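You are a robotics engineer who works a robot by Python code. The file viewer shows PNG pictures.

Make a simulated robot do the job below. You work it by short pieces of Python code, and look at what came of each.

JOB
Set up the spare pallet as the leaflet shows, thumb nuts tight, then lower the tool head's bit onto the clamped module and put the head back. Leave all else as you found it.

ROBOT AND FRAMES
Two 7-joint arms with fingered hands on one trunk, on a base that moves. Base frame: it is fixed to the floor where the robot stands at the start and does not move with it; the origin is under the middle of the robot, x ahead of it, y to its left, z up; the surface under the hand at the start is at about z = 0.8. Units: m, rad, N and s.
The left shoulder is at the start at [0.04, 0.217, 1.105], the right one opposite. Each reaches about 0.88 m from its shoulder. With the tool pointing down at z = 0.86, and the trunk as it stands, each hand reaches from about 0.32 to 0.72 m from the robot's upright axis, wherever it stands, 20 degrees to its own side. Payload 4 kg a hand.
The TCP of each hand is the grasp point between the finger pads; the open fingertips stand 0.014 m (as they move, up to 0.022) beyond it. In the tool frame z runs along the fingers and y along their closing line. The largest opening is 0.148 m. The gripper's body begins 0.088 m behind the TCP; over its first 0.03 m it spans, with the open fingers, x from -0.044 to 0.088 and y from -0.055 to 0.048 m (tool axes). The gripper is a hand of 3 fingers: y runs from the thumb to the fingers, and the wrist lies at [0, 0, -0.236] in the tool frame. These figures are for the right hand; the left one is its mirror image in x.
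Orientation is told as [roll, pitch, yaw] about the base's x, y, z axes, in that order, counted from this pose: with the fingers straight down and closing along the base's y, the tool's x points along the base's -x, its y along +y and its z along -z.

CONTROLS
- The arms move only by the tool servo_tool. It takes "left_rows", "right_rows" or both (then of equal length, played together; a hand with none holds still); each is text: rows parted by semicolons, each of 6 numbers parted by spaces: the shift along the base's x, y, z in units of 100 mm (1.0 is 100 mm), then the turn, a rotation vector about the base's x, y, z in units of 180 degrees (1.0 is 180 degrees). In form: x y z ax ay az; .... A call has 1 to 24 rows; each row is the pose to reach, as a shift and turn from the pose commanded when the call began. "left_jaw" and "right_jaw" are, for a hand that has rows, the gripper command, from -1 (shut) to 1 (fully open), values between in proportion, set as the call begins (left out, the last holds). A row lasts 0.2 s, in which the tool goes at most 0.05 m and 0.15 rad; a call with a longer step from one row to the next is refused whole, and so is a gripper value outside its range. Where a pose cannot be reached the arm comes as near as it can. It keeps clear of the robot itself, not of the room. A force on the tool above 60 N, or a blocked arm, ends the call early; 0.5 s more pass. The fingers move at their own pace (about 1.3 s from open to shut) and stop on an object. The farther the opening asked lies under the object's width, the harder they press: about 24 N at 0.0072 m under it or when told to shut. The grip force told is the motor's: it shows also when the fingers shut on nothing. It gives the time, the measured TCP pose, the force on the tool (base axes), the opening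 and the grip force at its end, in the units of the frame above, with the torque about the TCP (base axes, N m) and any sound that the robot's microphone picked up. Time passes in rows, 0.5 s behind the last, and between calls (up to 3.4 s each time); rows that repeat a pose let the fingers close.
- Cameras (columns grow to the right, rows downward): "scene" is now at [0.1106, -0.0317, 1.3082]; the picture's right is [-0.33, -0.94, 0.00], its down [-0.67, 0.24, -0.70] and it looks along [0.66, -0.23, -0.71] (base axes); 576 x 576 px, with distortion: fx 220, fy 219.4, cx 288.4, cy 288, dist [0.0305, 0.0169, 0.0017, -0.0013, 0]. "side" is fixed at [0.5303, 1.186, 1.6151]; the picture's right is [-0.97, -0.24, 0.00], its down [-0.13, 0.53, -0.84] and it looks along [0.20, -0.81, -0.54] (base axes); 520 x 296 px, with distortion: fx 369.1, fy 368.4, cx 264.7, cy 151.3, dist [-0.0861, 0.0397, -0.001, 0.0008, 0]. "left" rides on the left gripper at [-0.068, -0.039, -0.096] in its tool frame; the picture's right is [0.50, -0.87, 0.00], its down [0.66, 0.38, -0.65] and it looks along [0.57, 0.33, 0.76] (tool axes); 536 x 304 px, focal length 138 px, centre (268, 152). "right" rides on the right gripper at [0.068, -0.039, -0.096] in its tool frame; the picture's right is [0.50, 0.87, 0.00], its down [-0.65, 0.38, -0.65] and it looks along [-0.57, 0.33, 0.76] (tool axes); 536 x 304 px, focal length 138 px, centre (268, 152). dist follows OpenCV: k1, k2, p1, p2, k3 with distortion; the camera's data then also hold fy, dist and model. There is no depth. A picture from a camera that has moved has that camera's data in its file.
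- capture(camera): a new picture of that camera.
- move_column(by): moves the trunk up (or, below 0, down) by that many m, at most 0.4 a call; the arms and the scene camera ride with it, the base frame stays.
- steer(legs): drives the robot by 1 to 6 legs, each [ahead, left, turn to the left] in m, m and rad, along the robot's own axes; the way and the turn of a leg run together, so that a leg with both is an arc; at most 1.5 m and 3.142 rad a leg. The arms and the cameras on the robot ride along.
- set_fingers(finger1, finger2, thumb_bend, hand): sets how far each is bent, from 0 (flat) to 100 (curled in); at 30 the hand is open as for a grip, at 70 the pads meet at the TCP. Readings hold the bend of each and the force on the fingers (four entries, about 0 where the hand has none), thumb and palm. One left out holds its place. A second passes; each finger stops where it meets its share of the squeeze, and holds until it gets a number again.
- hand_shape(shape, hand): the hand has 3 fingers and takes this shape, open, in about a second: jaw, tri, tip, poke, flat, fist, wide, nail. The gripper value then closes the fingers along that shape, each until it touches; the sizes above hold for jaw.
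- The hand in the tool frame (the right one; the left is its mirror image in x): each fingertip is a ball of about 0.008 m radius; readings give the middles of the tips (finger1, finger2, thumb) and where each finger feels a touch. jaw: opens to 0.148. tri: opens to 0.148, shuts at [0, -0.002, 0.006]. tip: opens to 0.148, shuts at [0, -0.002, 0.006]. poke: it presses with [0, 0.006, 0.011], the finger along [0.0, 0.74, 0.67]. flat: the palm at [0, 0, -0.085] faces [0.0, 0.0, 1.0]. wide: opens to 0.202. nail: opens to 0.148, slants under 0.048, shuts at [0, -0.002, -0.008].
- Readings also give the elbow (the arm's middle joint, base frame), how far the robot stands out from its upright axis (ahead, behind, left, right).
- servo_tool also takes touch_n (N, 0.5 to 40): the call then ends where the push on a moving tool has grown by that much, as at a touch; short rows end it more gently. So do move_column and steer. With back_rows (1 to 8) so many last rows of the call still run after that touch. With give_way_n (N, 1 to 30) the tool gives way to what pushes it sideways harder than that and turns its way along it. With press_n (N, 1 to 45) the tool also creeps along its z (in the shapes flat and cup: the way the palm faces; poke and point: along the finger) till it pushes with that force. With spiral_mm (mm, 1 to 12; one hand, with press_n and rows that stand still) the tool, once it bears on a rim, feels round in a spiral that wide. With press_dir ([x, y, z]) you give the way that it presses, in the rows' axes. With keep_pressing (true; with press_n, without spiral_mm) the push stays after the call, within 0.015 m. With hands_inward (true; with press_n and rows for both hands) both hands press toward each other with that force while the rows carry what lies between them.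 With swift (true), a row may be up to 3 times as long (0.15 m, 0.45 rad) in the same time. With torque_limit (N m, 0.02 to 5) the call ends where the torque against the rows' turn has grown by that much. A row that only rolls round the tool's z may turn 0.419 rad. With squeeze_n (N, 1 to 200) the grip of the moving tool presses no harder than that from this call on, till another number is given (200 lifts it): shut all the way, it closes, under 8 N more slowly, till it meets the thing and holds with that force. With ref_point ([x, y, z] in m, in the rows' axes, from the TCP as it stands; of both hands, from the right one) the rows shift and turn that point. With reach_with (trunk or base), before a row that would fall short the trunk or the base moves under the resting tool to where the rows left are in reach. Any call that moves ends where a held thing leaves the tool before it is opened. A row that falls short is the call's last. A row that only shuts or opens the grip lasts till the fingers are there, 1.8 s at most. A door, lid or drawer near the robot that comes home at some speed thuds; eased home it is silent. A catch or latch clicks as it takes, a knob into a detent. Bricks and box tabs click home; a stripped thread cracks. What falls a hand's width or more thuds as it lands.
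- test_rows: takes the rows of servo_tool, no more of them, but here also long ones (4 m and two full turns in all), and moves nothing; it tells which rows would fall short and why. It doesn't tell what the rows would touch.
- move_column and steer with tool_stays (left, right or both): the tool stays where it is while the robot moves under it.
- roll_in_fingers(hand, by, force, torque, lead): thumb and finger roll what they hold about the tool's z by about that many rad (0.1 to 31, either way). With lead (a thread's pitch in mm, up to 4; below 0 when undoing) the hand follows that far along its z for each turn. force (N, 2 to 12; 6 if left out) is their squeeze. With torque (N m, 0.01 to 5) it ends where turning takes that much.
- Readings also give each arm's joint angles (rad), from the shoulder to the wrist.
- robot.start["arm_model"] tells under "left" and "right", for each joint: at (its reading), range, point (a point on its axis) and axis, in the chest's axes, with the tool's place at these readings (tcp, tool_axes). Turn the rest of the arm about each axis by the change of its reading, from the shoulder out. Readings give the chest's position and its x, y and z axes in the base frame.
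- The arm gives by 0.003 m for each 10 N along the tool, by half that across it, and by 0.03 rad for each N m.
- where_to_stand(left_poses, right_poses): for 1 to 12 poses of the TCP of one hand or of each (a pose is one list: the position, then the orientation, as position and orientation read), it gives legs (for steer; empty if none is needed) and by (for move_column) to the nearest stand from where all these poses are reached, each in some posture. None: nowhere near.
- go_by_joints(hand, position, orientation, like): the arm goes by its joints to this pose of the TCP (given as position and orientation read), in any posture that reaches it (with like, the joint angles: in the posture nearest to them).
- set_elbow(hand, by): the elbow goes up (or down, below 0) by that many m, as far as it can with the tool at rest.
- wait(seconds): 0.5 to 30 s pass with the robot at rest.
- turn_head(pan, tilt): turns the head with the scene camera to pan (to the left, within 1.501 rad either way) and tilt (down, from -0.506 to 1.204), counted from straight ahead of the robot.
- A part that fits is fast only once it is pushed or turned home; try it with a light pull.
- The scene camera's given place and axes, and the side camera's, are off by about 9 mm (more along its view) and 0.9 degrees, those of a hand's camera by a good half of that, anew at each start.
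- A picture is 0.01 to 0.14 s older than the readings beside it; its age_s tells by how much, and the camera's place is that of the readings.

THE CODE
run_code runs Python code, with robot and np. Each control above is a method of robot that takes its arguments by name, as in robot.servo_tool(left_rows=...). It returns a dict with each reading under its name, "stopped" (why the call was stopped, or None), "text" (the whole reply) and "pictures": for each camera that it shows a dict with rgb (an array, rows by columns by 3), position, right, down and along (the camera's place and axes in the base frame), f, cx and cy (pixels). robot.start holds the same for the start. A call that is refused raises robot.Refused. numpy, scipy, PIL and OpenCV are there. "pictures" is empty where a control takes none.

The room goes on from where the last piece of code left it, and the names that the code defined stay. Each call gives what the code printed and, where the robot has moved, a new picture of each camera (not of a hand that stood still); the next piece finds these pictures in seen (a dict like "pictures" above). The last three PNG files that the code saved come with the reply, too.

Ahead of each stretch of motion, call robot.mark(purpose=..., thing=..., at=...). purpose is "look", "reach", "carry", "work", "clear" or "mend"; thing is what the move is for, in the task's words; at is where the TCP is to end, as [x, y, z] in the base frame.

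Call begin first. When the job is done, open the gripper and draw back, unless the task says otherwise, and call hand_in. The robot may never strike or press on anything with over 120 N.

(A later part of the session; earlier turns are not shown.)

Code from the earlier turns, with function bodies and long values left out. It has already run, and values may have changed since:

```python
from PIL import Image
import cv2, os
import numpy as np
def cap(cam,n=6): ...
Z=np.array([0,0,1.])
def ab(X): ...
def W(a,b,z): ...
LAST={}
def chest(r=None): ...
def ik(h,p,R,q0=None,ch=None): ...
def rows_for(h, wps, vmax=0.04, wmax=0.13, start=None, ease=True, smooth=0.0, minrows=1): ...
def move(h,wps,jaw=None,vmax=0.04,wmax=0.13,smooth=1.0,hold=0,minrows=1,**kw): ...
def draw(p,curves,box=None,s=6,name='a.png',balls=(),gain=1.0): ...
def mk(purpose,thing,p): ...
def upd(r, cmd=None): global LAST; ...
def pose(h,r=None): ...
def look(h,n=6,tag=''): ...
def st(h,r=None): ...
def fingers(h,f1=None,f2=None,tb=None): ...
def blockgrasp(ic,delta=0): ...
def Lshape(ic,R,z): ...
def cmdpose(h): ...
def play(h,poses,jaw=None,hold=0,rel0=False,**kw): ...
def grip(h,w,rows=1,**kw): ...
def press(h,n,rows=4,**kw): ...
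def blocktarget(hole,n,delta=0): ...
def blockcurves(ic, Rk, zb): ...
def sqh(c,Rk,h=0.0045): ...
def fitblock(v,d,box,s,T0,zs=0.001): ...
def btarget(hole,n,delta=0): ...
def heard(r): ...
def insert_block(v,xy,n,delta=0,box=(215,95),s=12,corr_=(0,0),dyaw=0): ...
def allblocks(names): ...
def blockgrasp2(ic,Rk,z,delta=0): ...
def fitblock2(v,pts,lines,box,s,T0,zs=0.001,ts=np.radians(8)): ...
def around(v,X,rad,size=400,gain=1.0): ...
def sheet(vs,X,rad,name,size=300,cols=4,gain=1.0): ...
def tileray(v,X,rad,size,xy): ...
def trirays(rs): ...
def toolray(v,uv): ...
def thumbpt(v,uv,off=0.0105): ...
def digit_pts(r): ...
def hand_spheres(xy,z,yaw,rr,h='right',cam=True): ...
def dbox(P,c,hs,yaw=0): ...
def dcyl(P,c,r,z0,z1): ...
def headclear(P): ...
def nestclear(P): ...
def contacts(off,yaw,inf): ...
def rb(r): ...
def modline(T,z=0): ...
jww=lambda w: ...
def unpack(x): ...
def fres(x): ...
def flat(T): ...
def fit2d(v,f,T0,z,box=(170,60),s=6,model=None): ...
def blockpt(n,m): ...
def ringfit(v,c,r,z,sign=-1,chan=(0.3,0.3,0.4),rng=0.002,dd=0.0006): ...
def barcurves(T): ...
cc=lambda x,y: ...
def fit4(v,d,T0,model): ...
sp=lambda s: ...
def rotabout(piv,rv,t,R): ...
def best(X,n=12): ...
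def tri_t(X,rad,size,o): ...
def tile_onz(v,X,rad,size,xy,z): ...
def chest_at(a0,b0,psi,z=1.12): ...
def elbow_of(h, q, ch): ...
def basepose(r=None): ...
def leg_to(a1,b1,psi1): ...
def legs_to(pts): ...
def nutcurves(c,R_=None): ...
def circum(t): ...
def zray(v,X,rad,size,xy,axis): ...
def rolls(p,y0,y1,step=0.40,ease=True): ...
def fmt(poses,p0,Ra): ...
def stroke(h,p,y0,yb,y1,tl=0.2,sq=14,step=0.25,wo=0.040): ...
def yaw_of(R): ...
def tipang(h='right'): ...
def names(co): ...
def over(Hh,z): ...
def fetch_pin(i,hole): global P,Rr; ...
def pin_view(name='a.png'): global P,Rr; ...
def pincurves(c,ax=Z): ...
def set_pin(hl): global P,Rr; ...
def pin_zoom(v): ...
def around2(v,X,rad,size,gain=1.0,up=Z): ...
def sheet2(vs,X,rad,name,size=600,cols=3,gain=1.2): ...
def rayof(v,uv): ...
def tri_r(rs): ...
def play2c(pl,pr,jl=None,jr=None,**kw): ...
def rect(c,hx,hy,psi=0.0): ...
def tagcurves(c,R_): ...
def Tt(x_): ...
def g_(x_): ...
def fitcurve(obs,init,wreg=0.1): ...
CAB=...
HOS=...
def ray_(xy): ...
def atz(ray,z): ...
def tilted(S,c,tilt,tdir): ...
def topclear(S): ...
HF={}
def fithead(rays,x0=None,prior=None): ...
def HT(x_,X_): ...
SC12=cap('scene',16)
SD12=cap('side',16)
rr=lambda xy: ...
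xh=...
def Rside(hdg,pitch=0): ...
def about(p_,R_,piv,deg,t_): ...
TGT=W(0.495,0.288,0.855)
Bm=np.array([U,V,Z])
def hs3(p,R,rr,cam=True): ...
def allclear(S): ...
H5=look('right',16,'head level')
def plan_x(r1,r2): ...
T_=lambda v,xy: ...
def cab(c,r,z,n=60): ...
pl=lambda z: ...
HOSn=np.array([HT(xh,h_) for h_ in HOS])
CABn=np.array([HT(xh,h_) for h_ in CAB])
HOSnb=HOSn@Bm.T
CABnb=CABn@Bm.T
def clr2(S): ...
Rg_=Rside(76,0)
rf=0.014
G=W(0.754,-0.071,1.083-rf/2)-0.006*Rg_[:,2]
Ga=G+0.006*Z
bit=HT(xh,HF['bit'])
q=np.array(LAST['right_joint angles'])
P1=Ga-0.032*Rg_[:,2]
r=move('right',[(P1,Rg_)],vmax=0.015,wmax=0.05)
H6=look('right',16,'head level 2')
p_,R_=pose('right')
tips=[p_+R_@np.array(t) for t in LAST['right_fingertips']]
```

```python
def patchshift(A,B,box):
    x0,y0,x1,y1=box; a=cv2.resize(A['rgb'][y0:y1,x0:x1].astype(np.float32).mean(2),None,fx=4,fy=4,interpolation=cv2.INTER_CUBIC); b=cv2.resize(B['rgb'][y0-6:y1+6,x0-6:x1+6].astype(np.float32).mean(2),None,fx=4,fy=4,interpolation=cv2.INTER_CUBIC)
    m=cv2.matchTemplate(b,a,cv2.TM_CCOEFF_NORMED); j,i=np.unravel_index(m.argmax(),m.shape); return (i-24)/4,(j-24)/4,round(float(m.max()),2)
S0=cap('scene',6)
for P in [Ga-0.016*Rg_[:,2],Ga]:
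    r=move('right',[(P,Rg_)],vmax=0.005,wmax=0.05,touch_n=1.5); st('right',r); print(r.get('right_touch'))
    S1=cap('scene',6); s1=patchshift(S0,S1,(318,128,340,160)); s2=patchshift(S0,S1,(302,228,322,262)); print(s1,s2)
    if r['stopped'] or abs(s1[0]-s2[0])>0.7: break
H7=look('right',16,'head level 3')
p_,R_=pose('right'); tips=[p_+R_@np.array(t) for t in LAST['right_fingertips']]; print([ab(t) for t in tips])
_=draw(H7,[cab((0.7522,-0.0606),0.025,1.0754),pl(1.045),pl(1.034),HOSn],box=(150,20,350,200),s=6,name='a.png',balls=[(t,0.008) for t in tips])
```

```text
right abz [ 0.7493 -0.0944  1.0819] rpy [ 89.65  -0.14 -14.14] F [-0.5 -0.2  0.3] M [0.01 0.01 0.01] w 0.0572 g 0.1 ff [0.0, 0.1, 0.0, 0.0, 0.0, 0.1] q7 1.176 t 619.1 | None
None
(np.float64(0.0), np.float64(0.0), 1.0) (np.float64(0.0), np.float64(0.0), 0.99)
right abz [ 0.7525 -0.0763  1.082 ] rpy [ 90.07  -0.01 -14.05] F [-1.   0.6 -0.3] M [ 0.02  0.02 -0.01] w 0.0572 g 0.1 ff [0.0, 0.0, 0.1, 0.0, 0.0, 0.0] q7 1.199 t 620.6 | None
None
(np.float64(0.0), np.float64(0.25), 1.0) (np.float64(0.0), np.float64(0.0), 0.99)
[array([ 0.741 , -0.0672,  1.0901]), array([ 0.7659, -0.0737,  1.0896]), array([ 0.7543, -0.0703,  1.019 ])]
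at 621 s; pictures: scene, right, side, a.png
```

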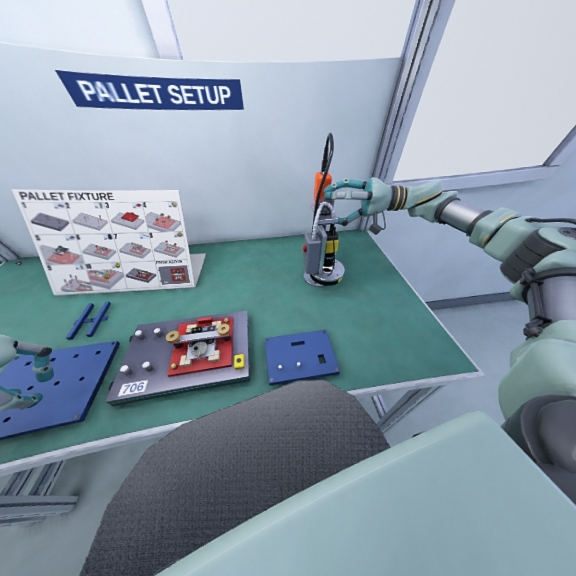

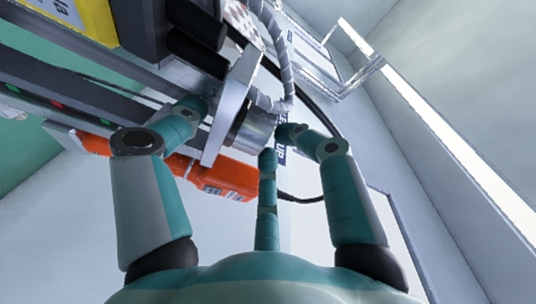

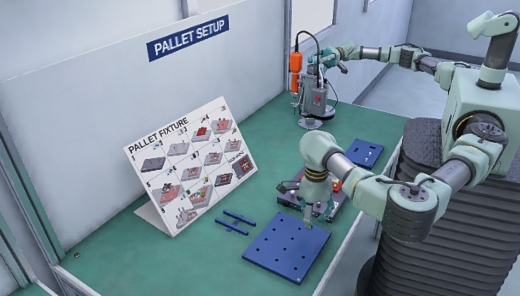

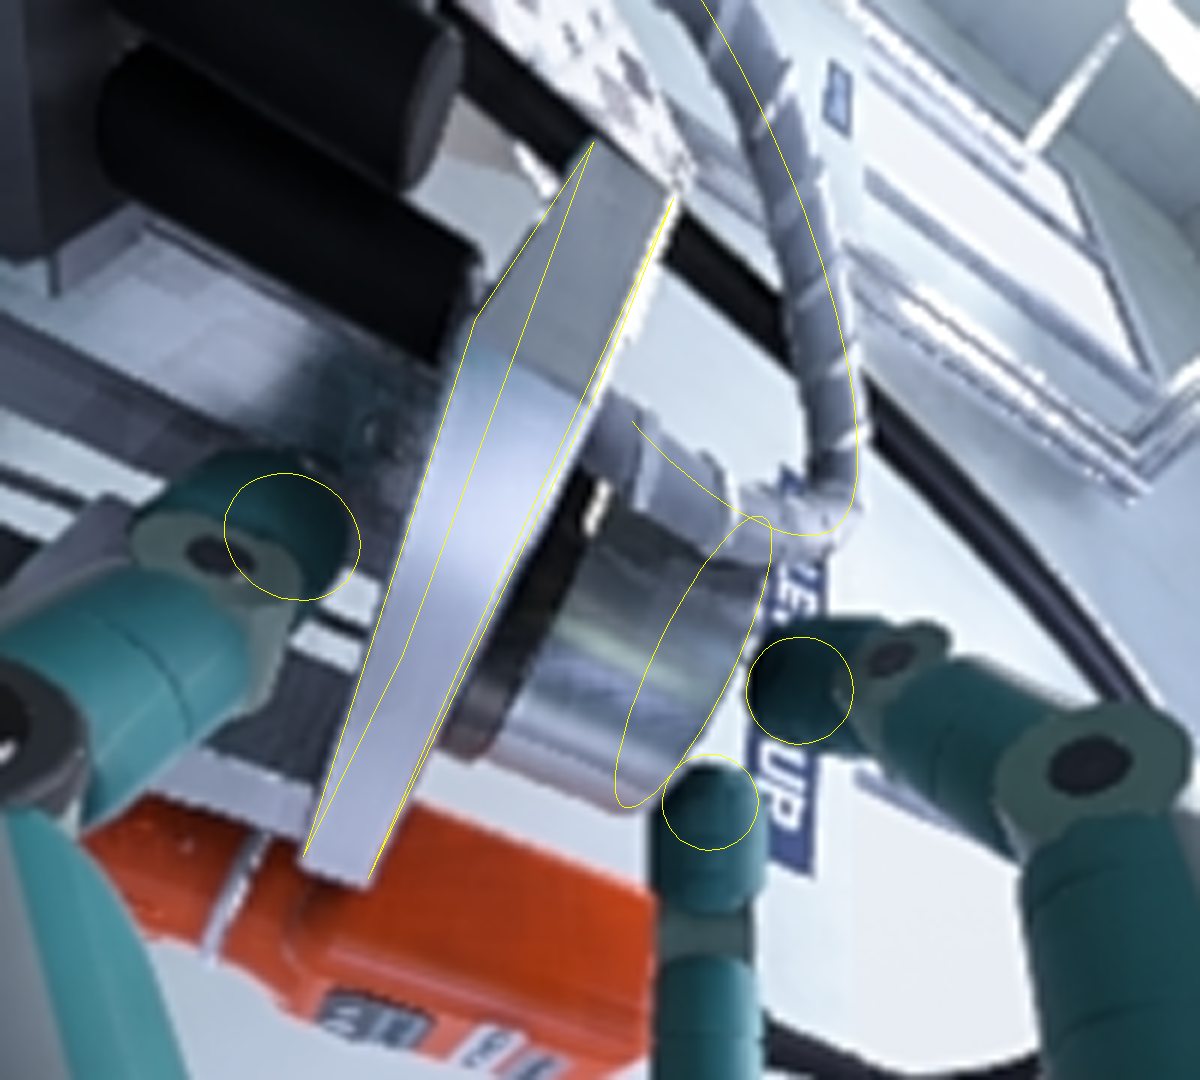

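```python
p_,R_=pose('right'); Gd=Ga.copy(); Gd[2]=1.0735
r=move('right',[(Gd,Rg_)],vmax=0.002,wmax=0.05,touch_n=1.5); st('right',r); print(r.get('right_touch'),r['right_fingertips'])
S1=cap('scene',6); print(patchshift(S0,S1,(318,128,340,160)),patchshift(S0,S1,(302,228,322,262)))
H8=look('right',12,'head level 4')
p_,R_=pose('right'); tips=[p_+R_@np.array(t) for t in LAST['right_fingertips']]; print([ab(t) for t in tips])
_=draw(H8,[cab((0.7522,-0.0606),0.025,1.0754),pl(1.045),pl(1.034),HOSn],box=(150,20,350,200),s=6,name='a.png',balls=[(t,0.008) for t in tips])
```

```text
right abz [ 0.753  -0.0771  1.0751] rpy [ 90.27  -0.12 -14.1 ] F [-0.9 -1.1  3.8] M [ 0.05  0.01 -0.02] w 0.0572 g 0.9 ff [1.6, 1.5, 0.0, 0.2, 0.1, 0.1] q7 1.178 t 622.9 | stopped in row 6 (right hand): the force on the tool changed by as much as was asked; the commanded pose now lies on the row's line, as far along as the tool got
  >> stopped in row 6 (right hand): the force on the tool changed by as much as was asked; the commanded pose now lies on the row's line, as far along as the tool got
[[0.0148, 0.0013, 0.0058], [-0.0151, 0.0009, 0.0058], None] [[0.0141, 0.0073, 0.0063], [-0.0141, 0.0072, 0.0056], [-0.0003, -0.063, 0.0062]]
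(np.float64(0.0), np.float64(0.25), 1.0) (np.float64(0.0), np.float64(0.0), 0.99)
[array([ 0.7408, -0.0675,  1.0824]), array([ 0.768 , -0.0751,  1.0823]), array([ 0.755 , -0.0709,  1.0121])]
at 623 s; pictures: scene, right, side, a.png
```

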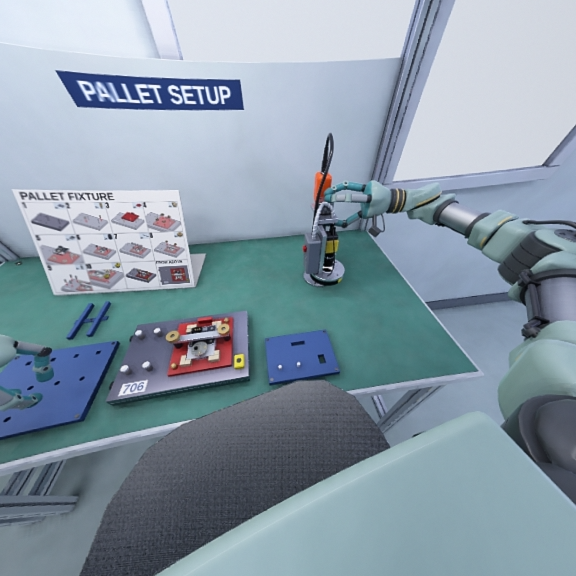

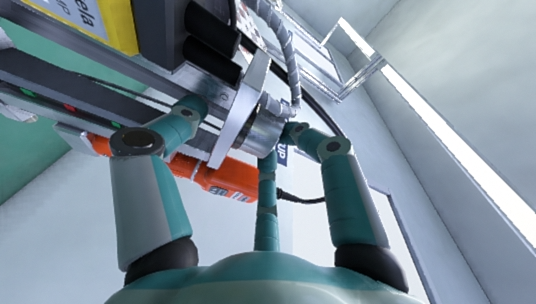

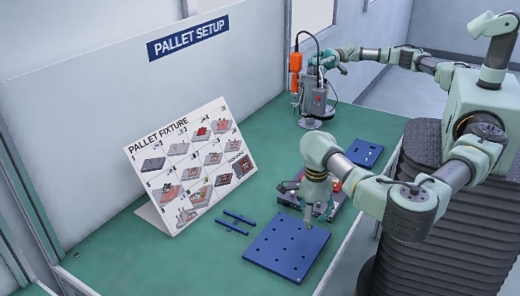

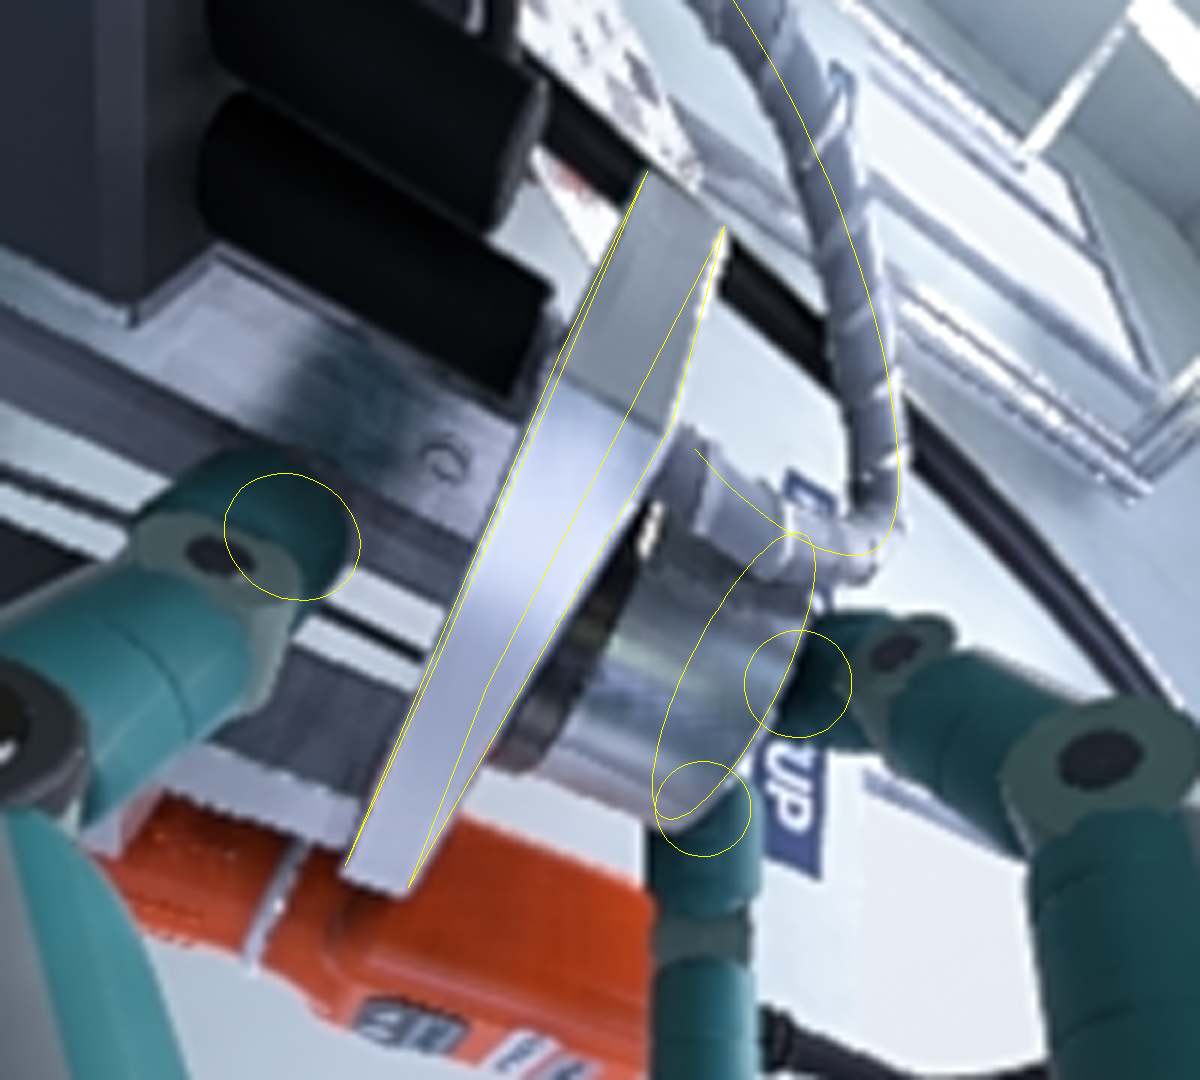

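```python
r=fingers('right',69,69,rb(0.041)); st('right',r); heard(r)
S1=cap('scene',6); print(patchshift(S0,S1,(318,128,340,160)),patchshift(S0,S1,(302,228,322,262)))
H9=look('right',12,'head gripped')
p_,R_=pose('right'); tips=[p_+R_@np.array(t) for t in LAST['right_fingertips']]; print([ab(t) for t in tips])
_=draw(H9,[cab((0.7522,-0.0606),0.025,1.0754),pl(1.045),pl(1.034),HOSn],box=(150,20,350,200),s=6,name='a.png',balls=[(t,0.008) for t in tips])
```

```text
[[0.0099, 0.0081, 0.0069], [-0.0101, 0.0081, 0.0058], [-0.0004, -0.0452, 0.0066]] [68.0, 67.0, 51.0] [7.6, 7.6, 0.0, 0.0, 16.1, 0.0] [[0.0103, 0.0016, 0.0073], [-0.0105, 0.0023, 0.0059], [-0.0001, -0.0401, 0.0064]]
right abz [ 0.7529 -0.0766  1.0746] rpy [ 90.19  -0.08 -14.14] F [-0.1  0.4 -0.1] M [-0.02  0.02  0.02] w 0.0383 g 15.6 ff [7.6, 7.6, 0.0, 0.0, 16.1, 0.0] q7 1.18 t 624.4 | None
(np.float64(0.0), np.float64(0.25), 0.99) (np.float64(0.0), np.float64(0.0), 0.98)
[array([ 0.745 , -0.0675,  1.0827]), array([ 0.7641, -0.0735,  1.0828]), array([ 0.755 , -0.0702,  1.0294])]
at 624 s; pictures: scene, right, side, a.png
```

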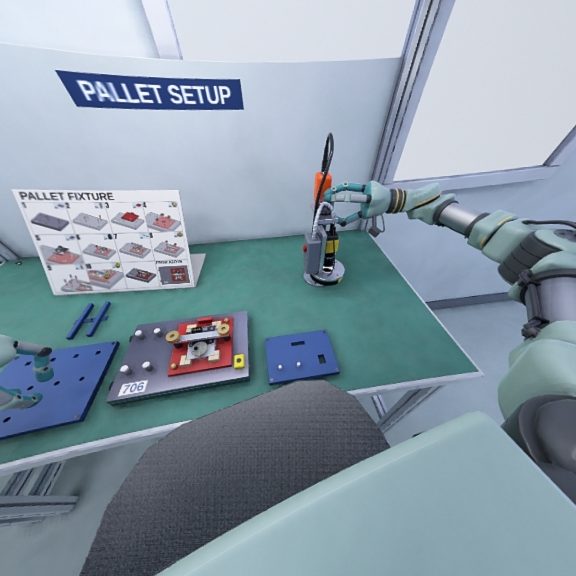

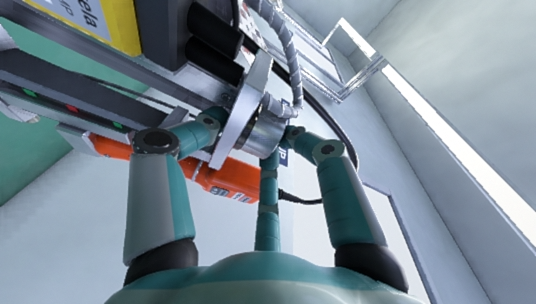

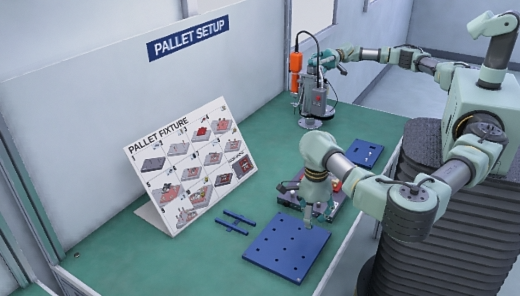

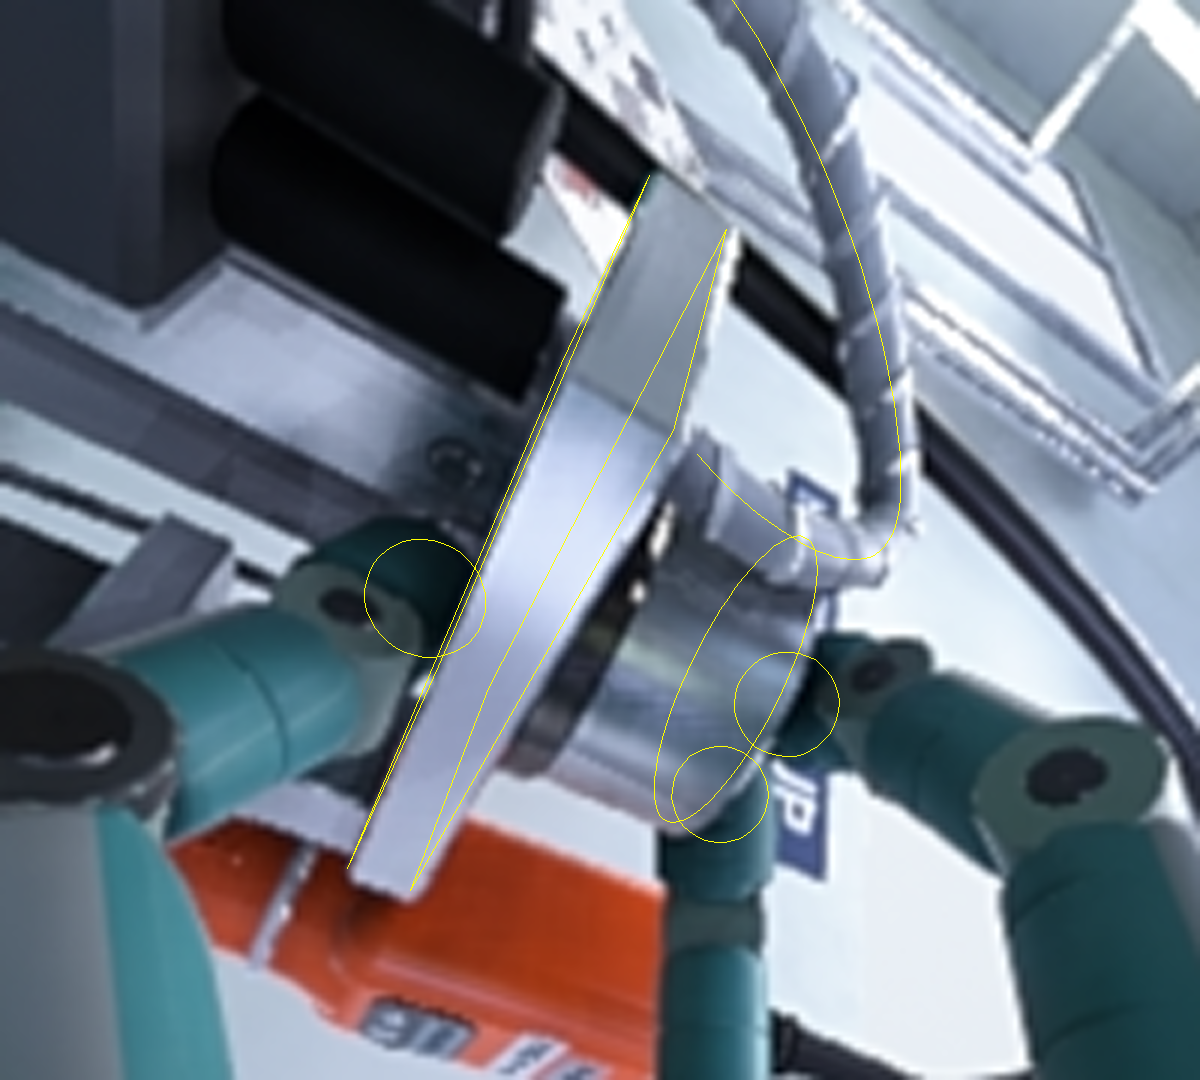

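```python
PG,RG=pose('right'); PG=PG.copy(); RG=RG.copy()
mk('carry','tool head',PG+0.015*Z)
r=move('right',[(PG+0.015*Z,RG)],vmax=0.005,hold=3); st('right',r); heard(r); print(r['right_fingertips'],r.get('right_touch'))
H10=look('right',12,'head lifted')
S1=cap('scene',6); print(patchshift(S0,S1,(318,128,340,160)),patchshift(S0,S1,(302,228,322,262)))
Image.fromarray(np.hstack([cv2.resize(v['rgb'][0:220,0:330],None,fx=3,fy=3,interpolation=cv2.INTER_CUBIC) for v in (H9,H10)])).save('a.png')
for bx in [(40,20,120,110),(200,50,280,160),(100,130,260,210)]: print(patchshift(H9,H10,bx))
```

```text
right abz [ 0.753  -0.0765  1.0804] rpy [ 89.58   0.19 -14.22] F [  1.7  -1.1 -14.3] M [-0.09 -0.07 -0.03] w 0.0387 g 9.7 ff [1.7, 1.1, 0.0, 0.0, 16.7, 0.1] q7 1.211 t 626.0 | stopped in row 6 (right hand): the held thing left the tool; the commanded pose is now the measured one
  >> stopped in row 6 (right hand): the held thing left the tool; the commanded pose is now the measured one
[[0.0074, 0.0055, 0.0061], [-0.009, 0.0071, 0.0072], [0.0005, -0.0468, 0.0054]] [[0.0082, -0.0001, 0.0054], [-0.0105, -0.0001, 0.0071], [0.0004, -0.0423, 0.0061]]
(np.float64(-1.75), np.float64(-1.0), 0.77) (np.float64(0.0), np.float64(-0.25), 0.92)
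(np.float64(-6.0), np.float64(6.0), 0.61)
(np.float64(-3.75), np.float64(-0.75), 0.84)
(np.float64(-3.25), np.float64(1.25), 0.82)
at 626 s; pictures: scene, right, side, a.png
```

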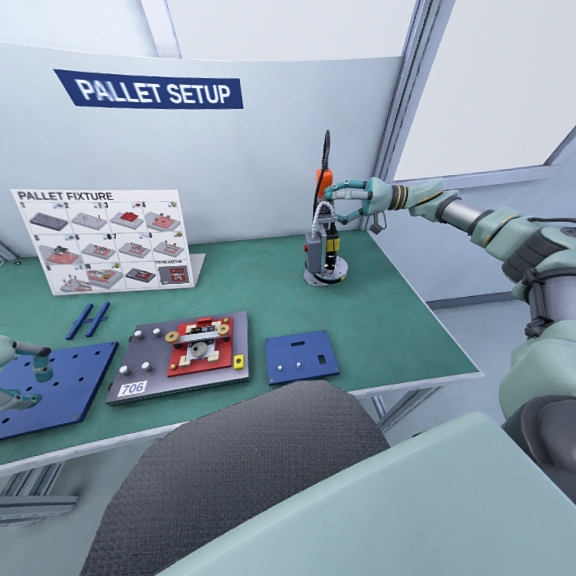

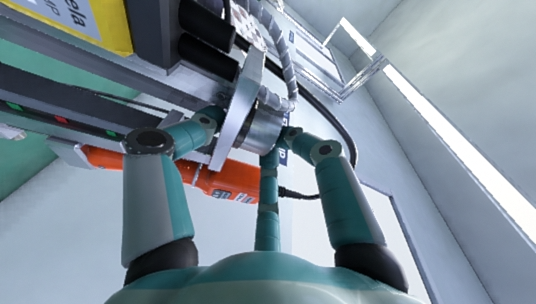

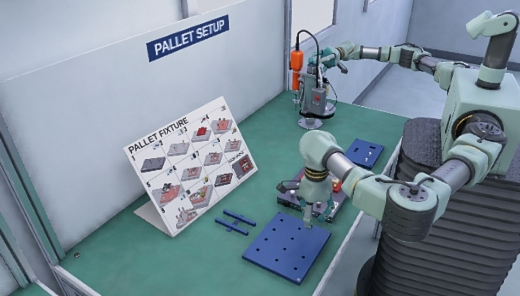

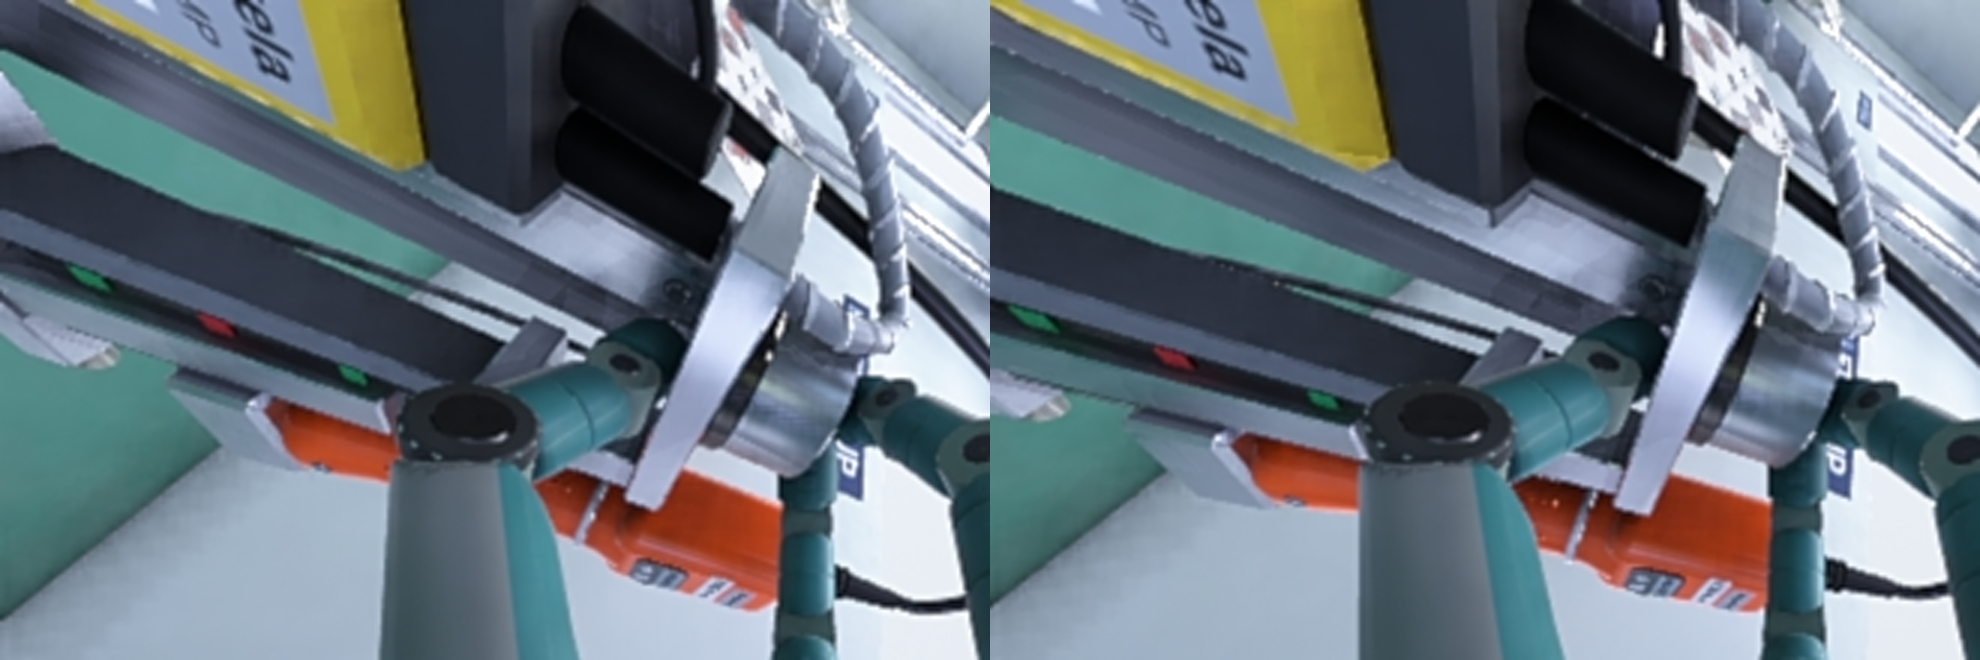

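```python
r=upd(robot.wait(seconds=1.0),{}); st('right',r); print(r['right_fingertips'],r['right_bend'],r.get('right_touch')); print(ab(r['right_force']),ab(r['right_moment']))
H11=look('right',16,'head lifted 2'); SC13=cap('scene',16); SC13['hand']='scene'; SD13=cap('side',16); SD13['hand']='side'
sheet2([('SC12',SC12),('SD12',SD12),('H8',H8),('SC13',SC13),('SD13',SD13),('H11',H11)],W(0.752,-0.06,0.99),0.22,'a.png',size=660,cols=3)
sheet2([('SC12',SC12),('SD12',SD12),('SC13',SC13),('SD13',SD13)],W(0.752,-0.06,0.86),0.11,'b.png',size=660,cols=2)
```

```text
right abz [ 0.7526 -0.0767  1.0808] rpy [ 89.53   0.16 -14.19] F [  2.1  -2.  -10.1] M [-0.21 -0.03  0.  ] w 0.0379 g 15.9 ff [4.7, 6.1, 0.0, 0.1, 20.3, 0.0] q7 1.213 t 627.0 | None
[[0.0094, 0.0047, 0.0073], [-0.0091, 0.0062, 0.0051], [0.0005, -0.0468, 0.0054]] [68.0, 69.0, 49.0] [[0.0082, -0.0011, 0.0062], [-0.0094, 0.0, 0.0056], [-0.0005, -0.0431, 0.0056]]
[  2.0524  -1.9994 -10.1   ] [-0.2099 -0.0309  0.    ]
at 627 s; pictures: scene, side, a.png, b.png
```

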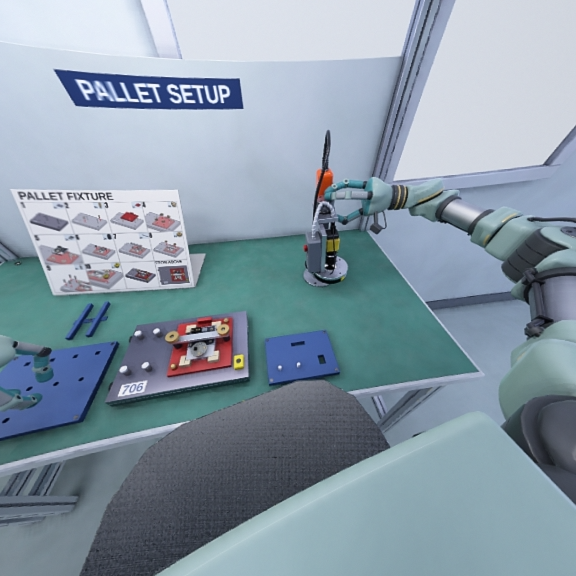

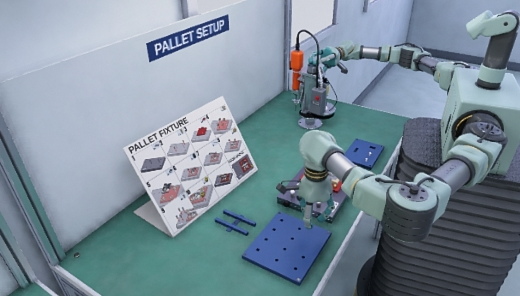

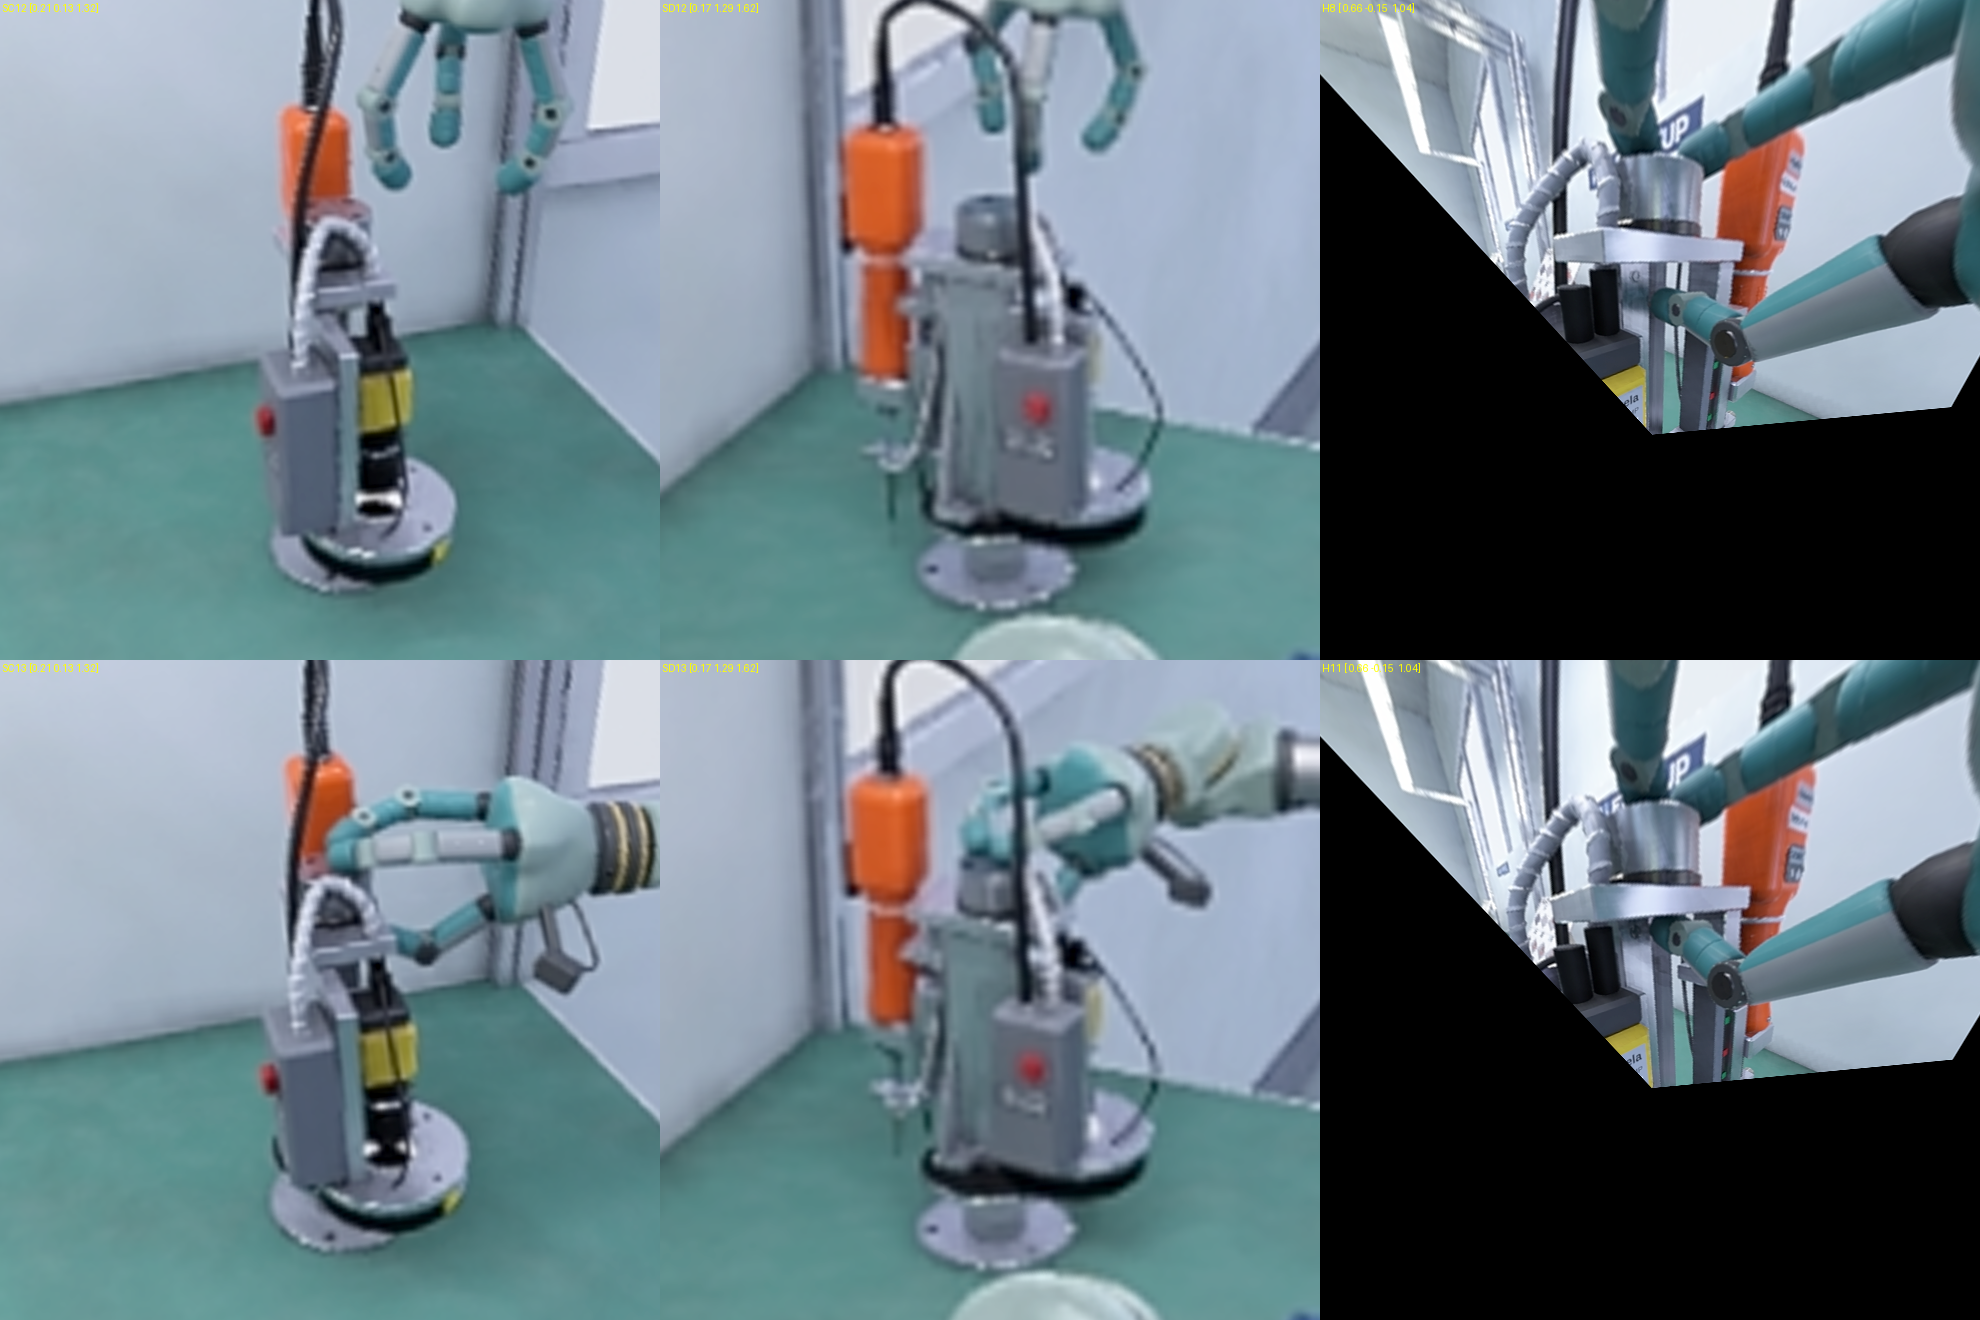

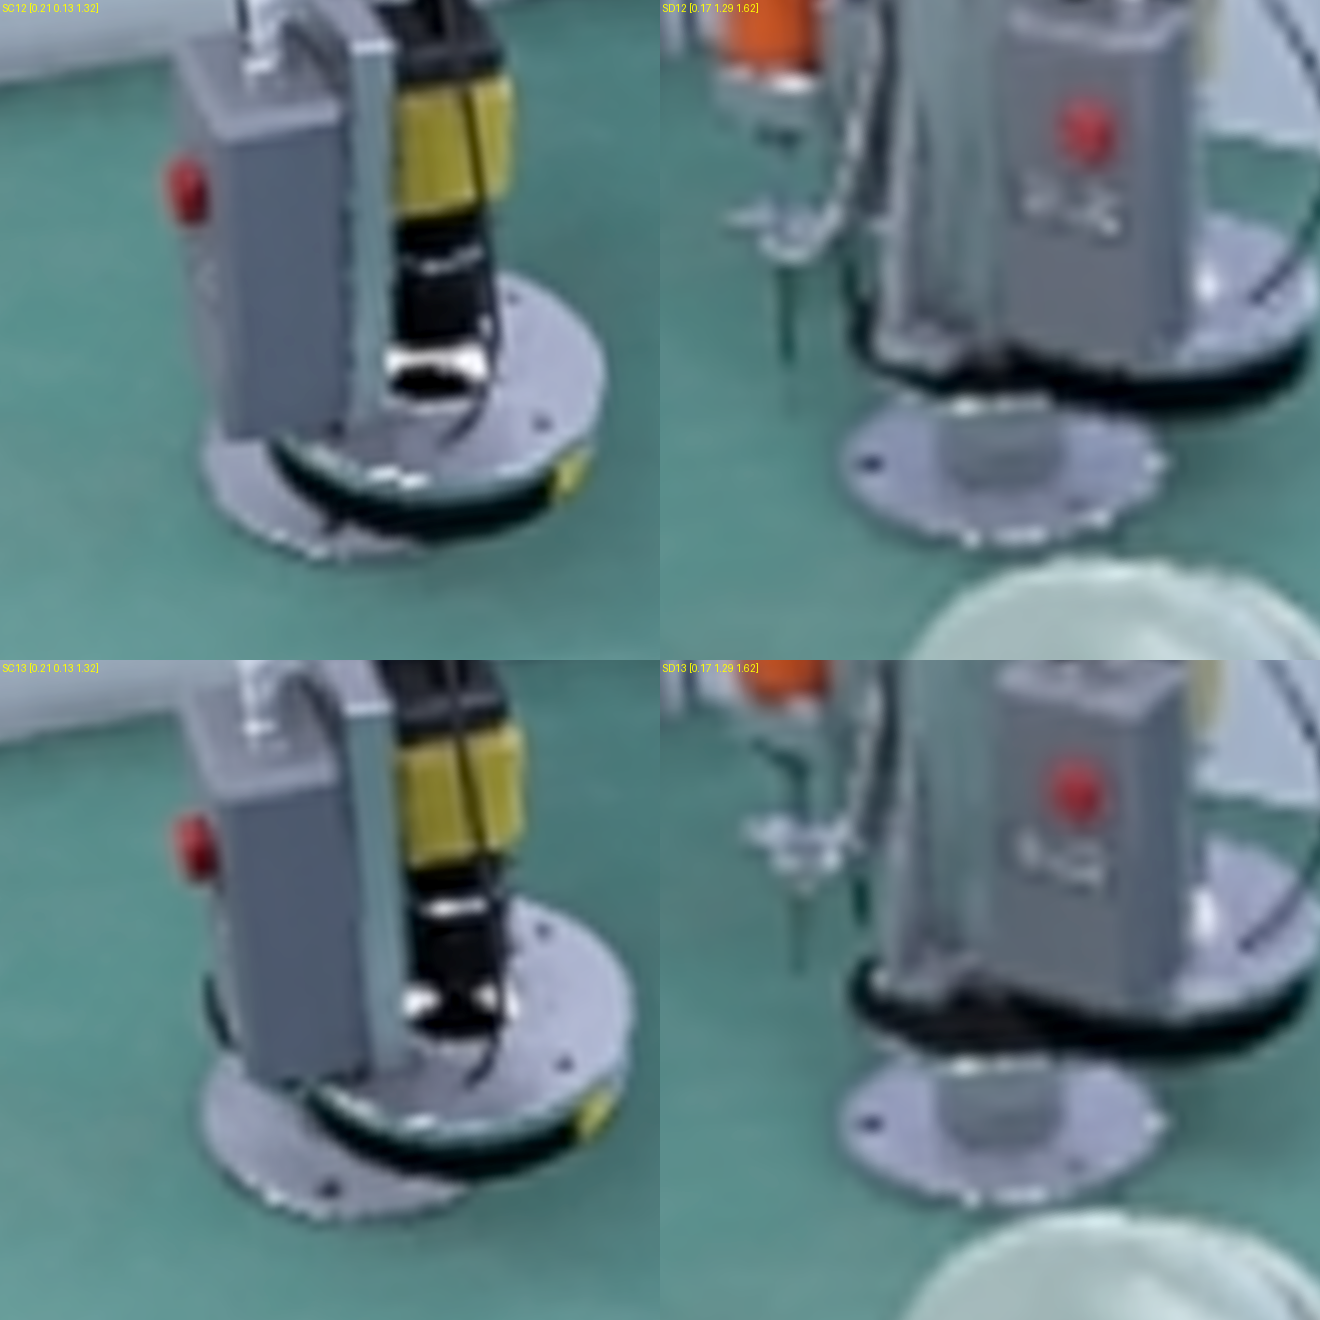

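```python
def big(v,box,s,gain=1.3):
    x0,y0,x1,y1=box; im=cv2.resize(v['rgb'][y0:y1,x0:x1],None,fx=s,fy=s,interpolation=cv2.INTER_CUBIC); return np.uint8(255*(im/255.)**(1/gain))
bx=(0,0,320,200)
Image.fromarray(np.vstack([big(H5,bx,4),big(H6,bx,4)])).save('a.png'); Image.fromarray(np.vstack([big(H8,bx,4),big(H11,bx,4)])).save('b.png')
```

```text
at 627 s; pictures: a.png, b.png
```

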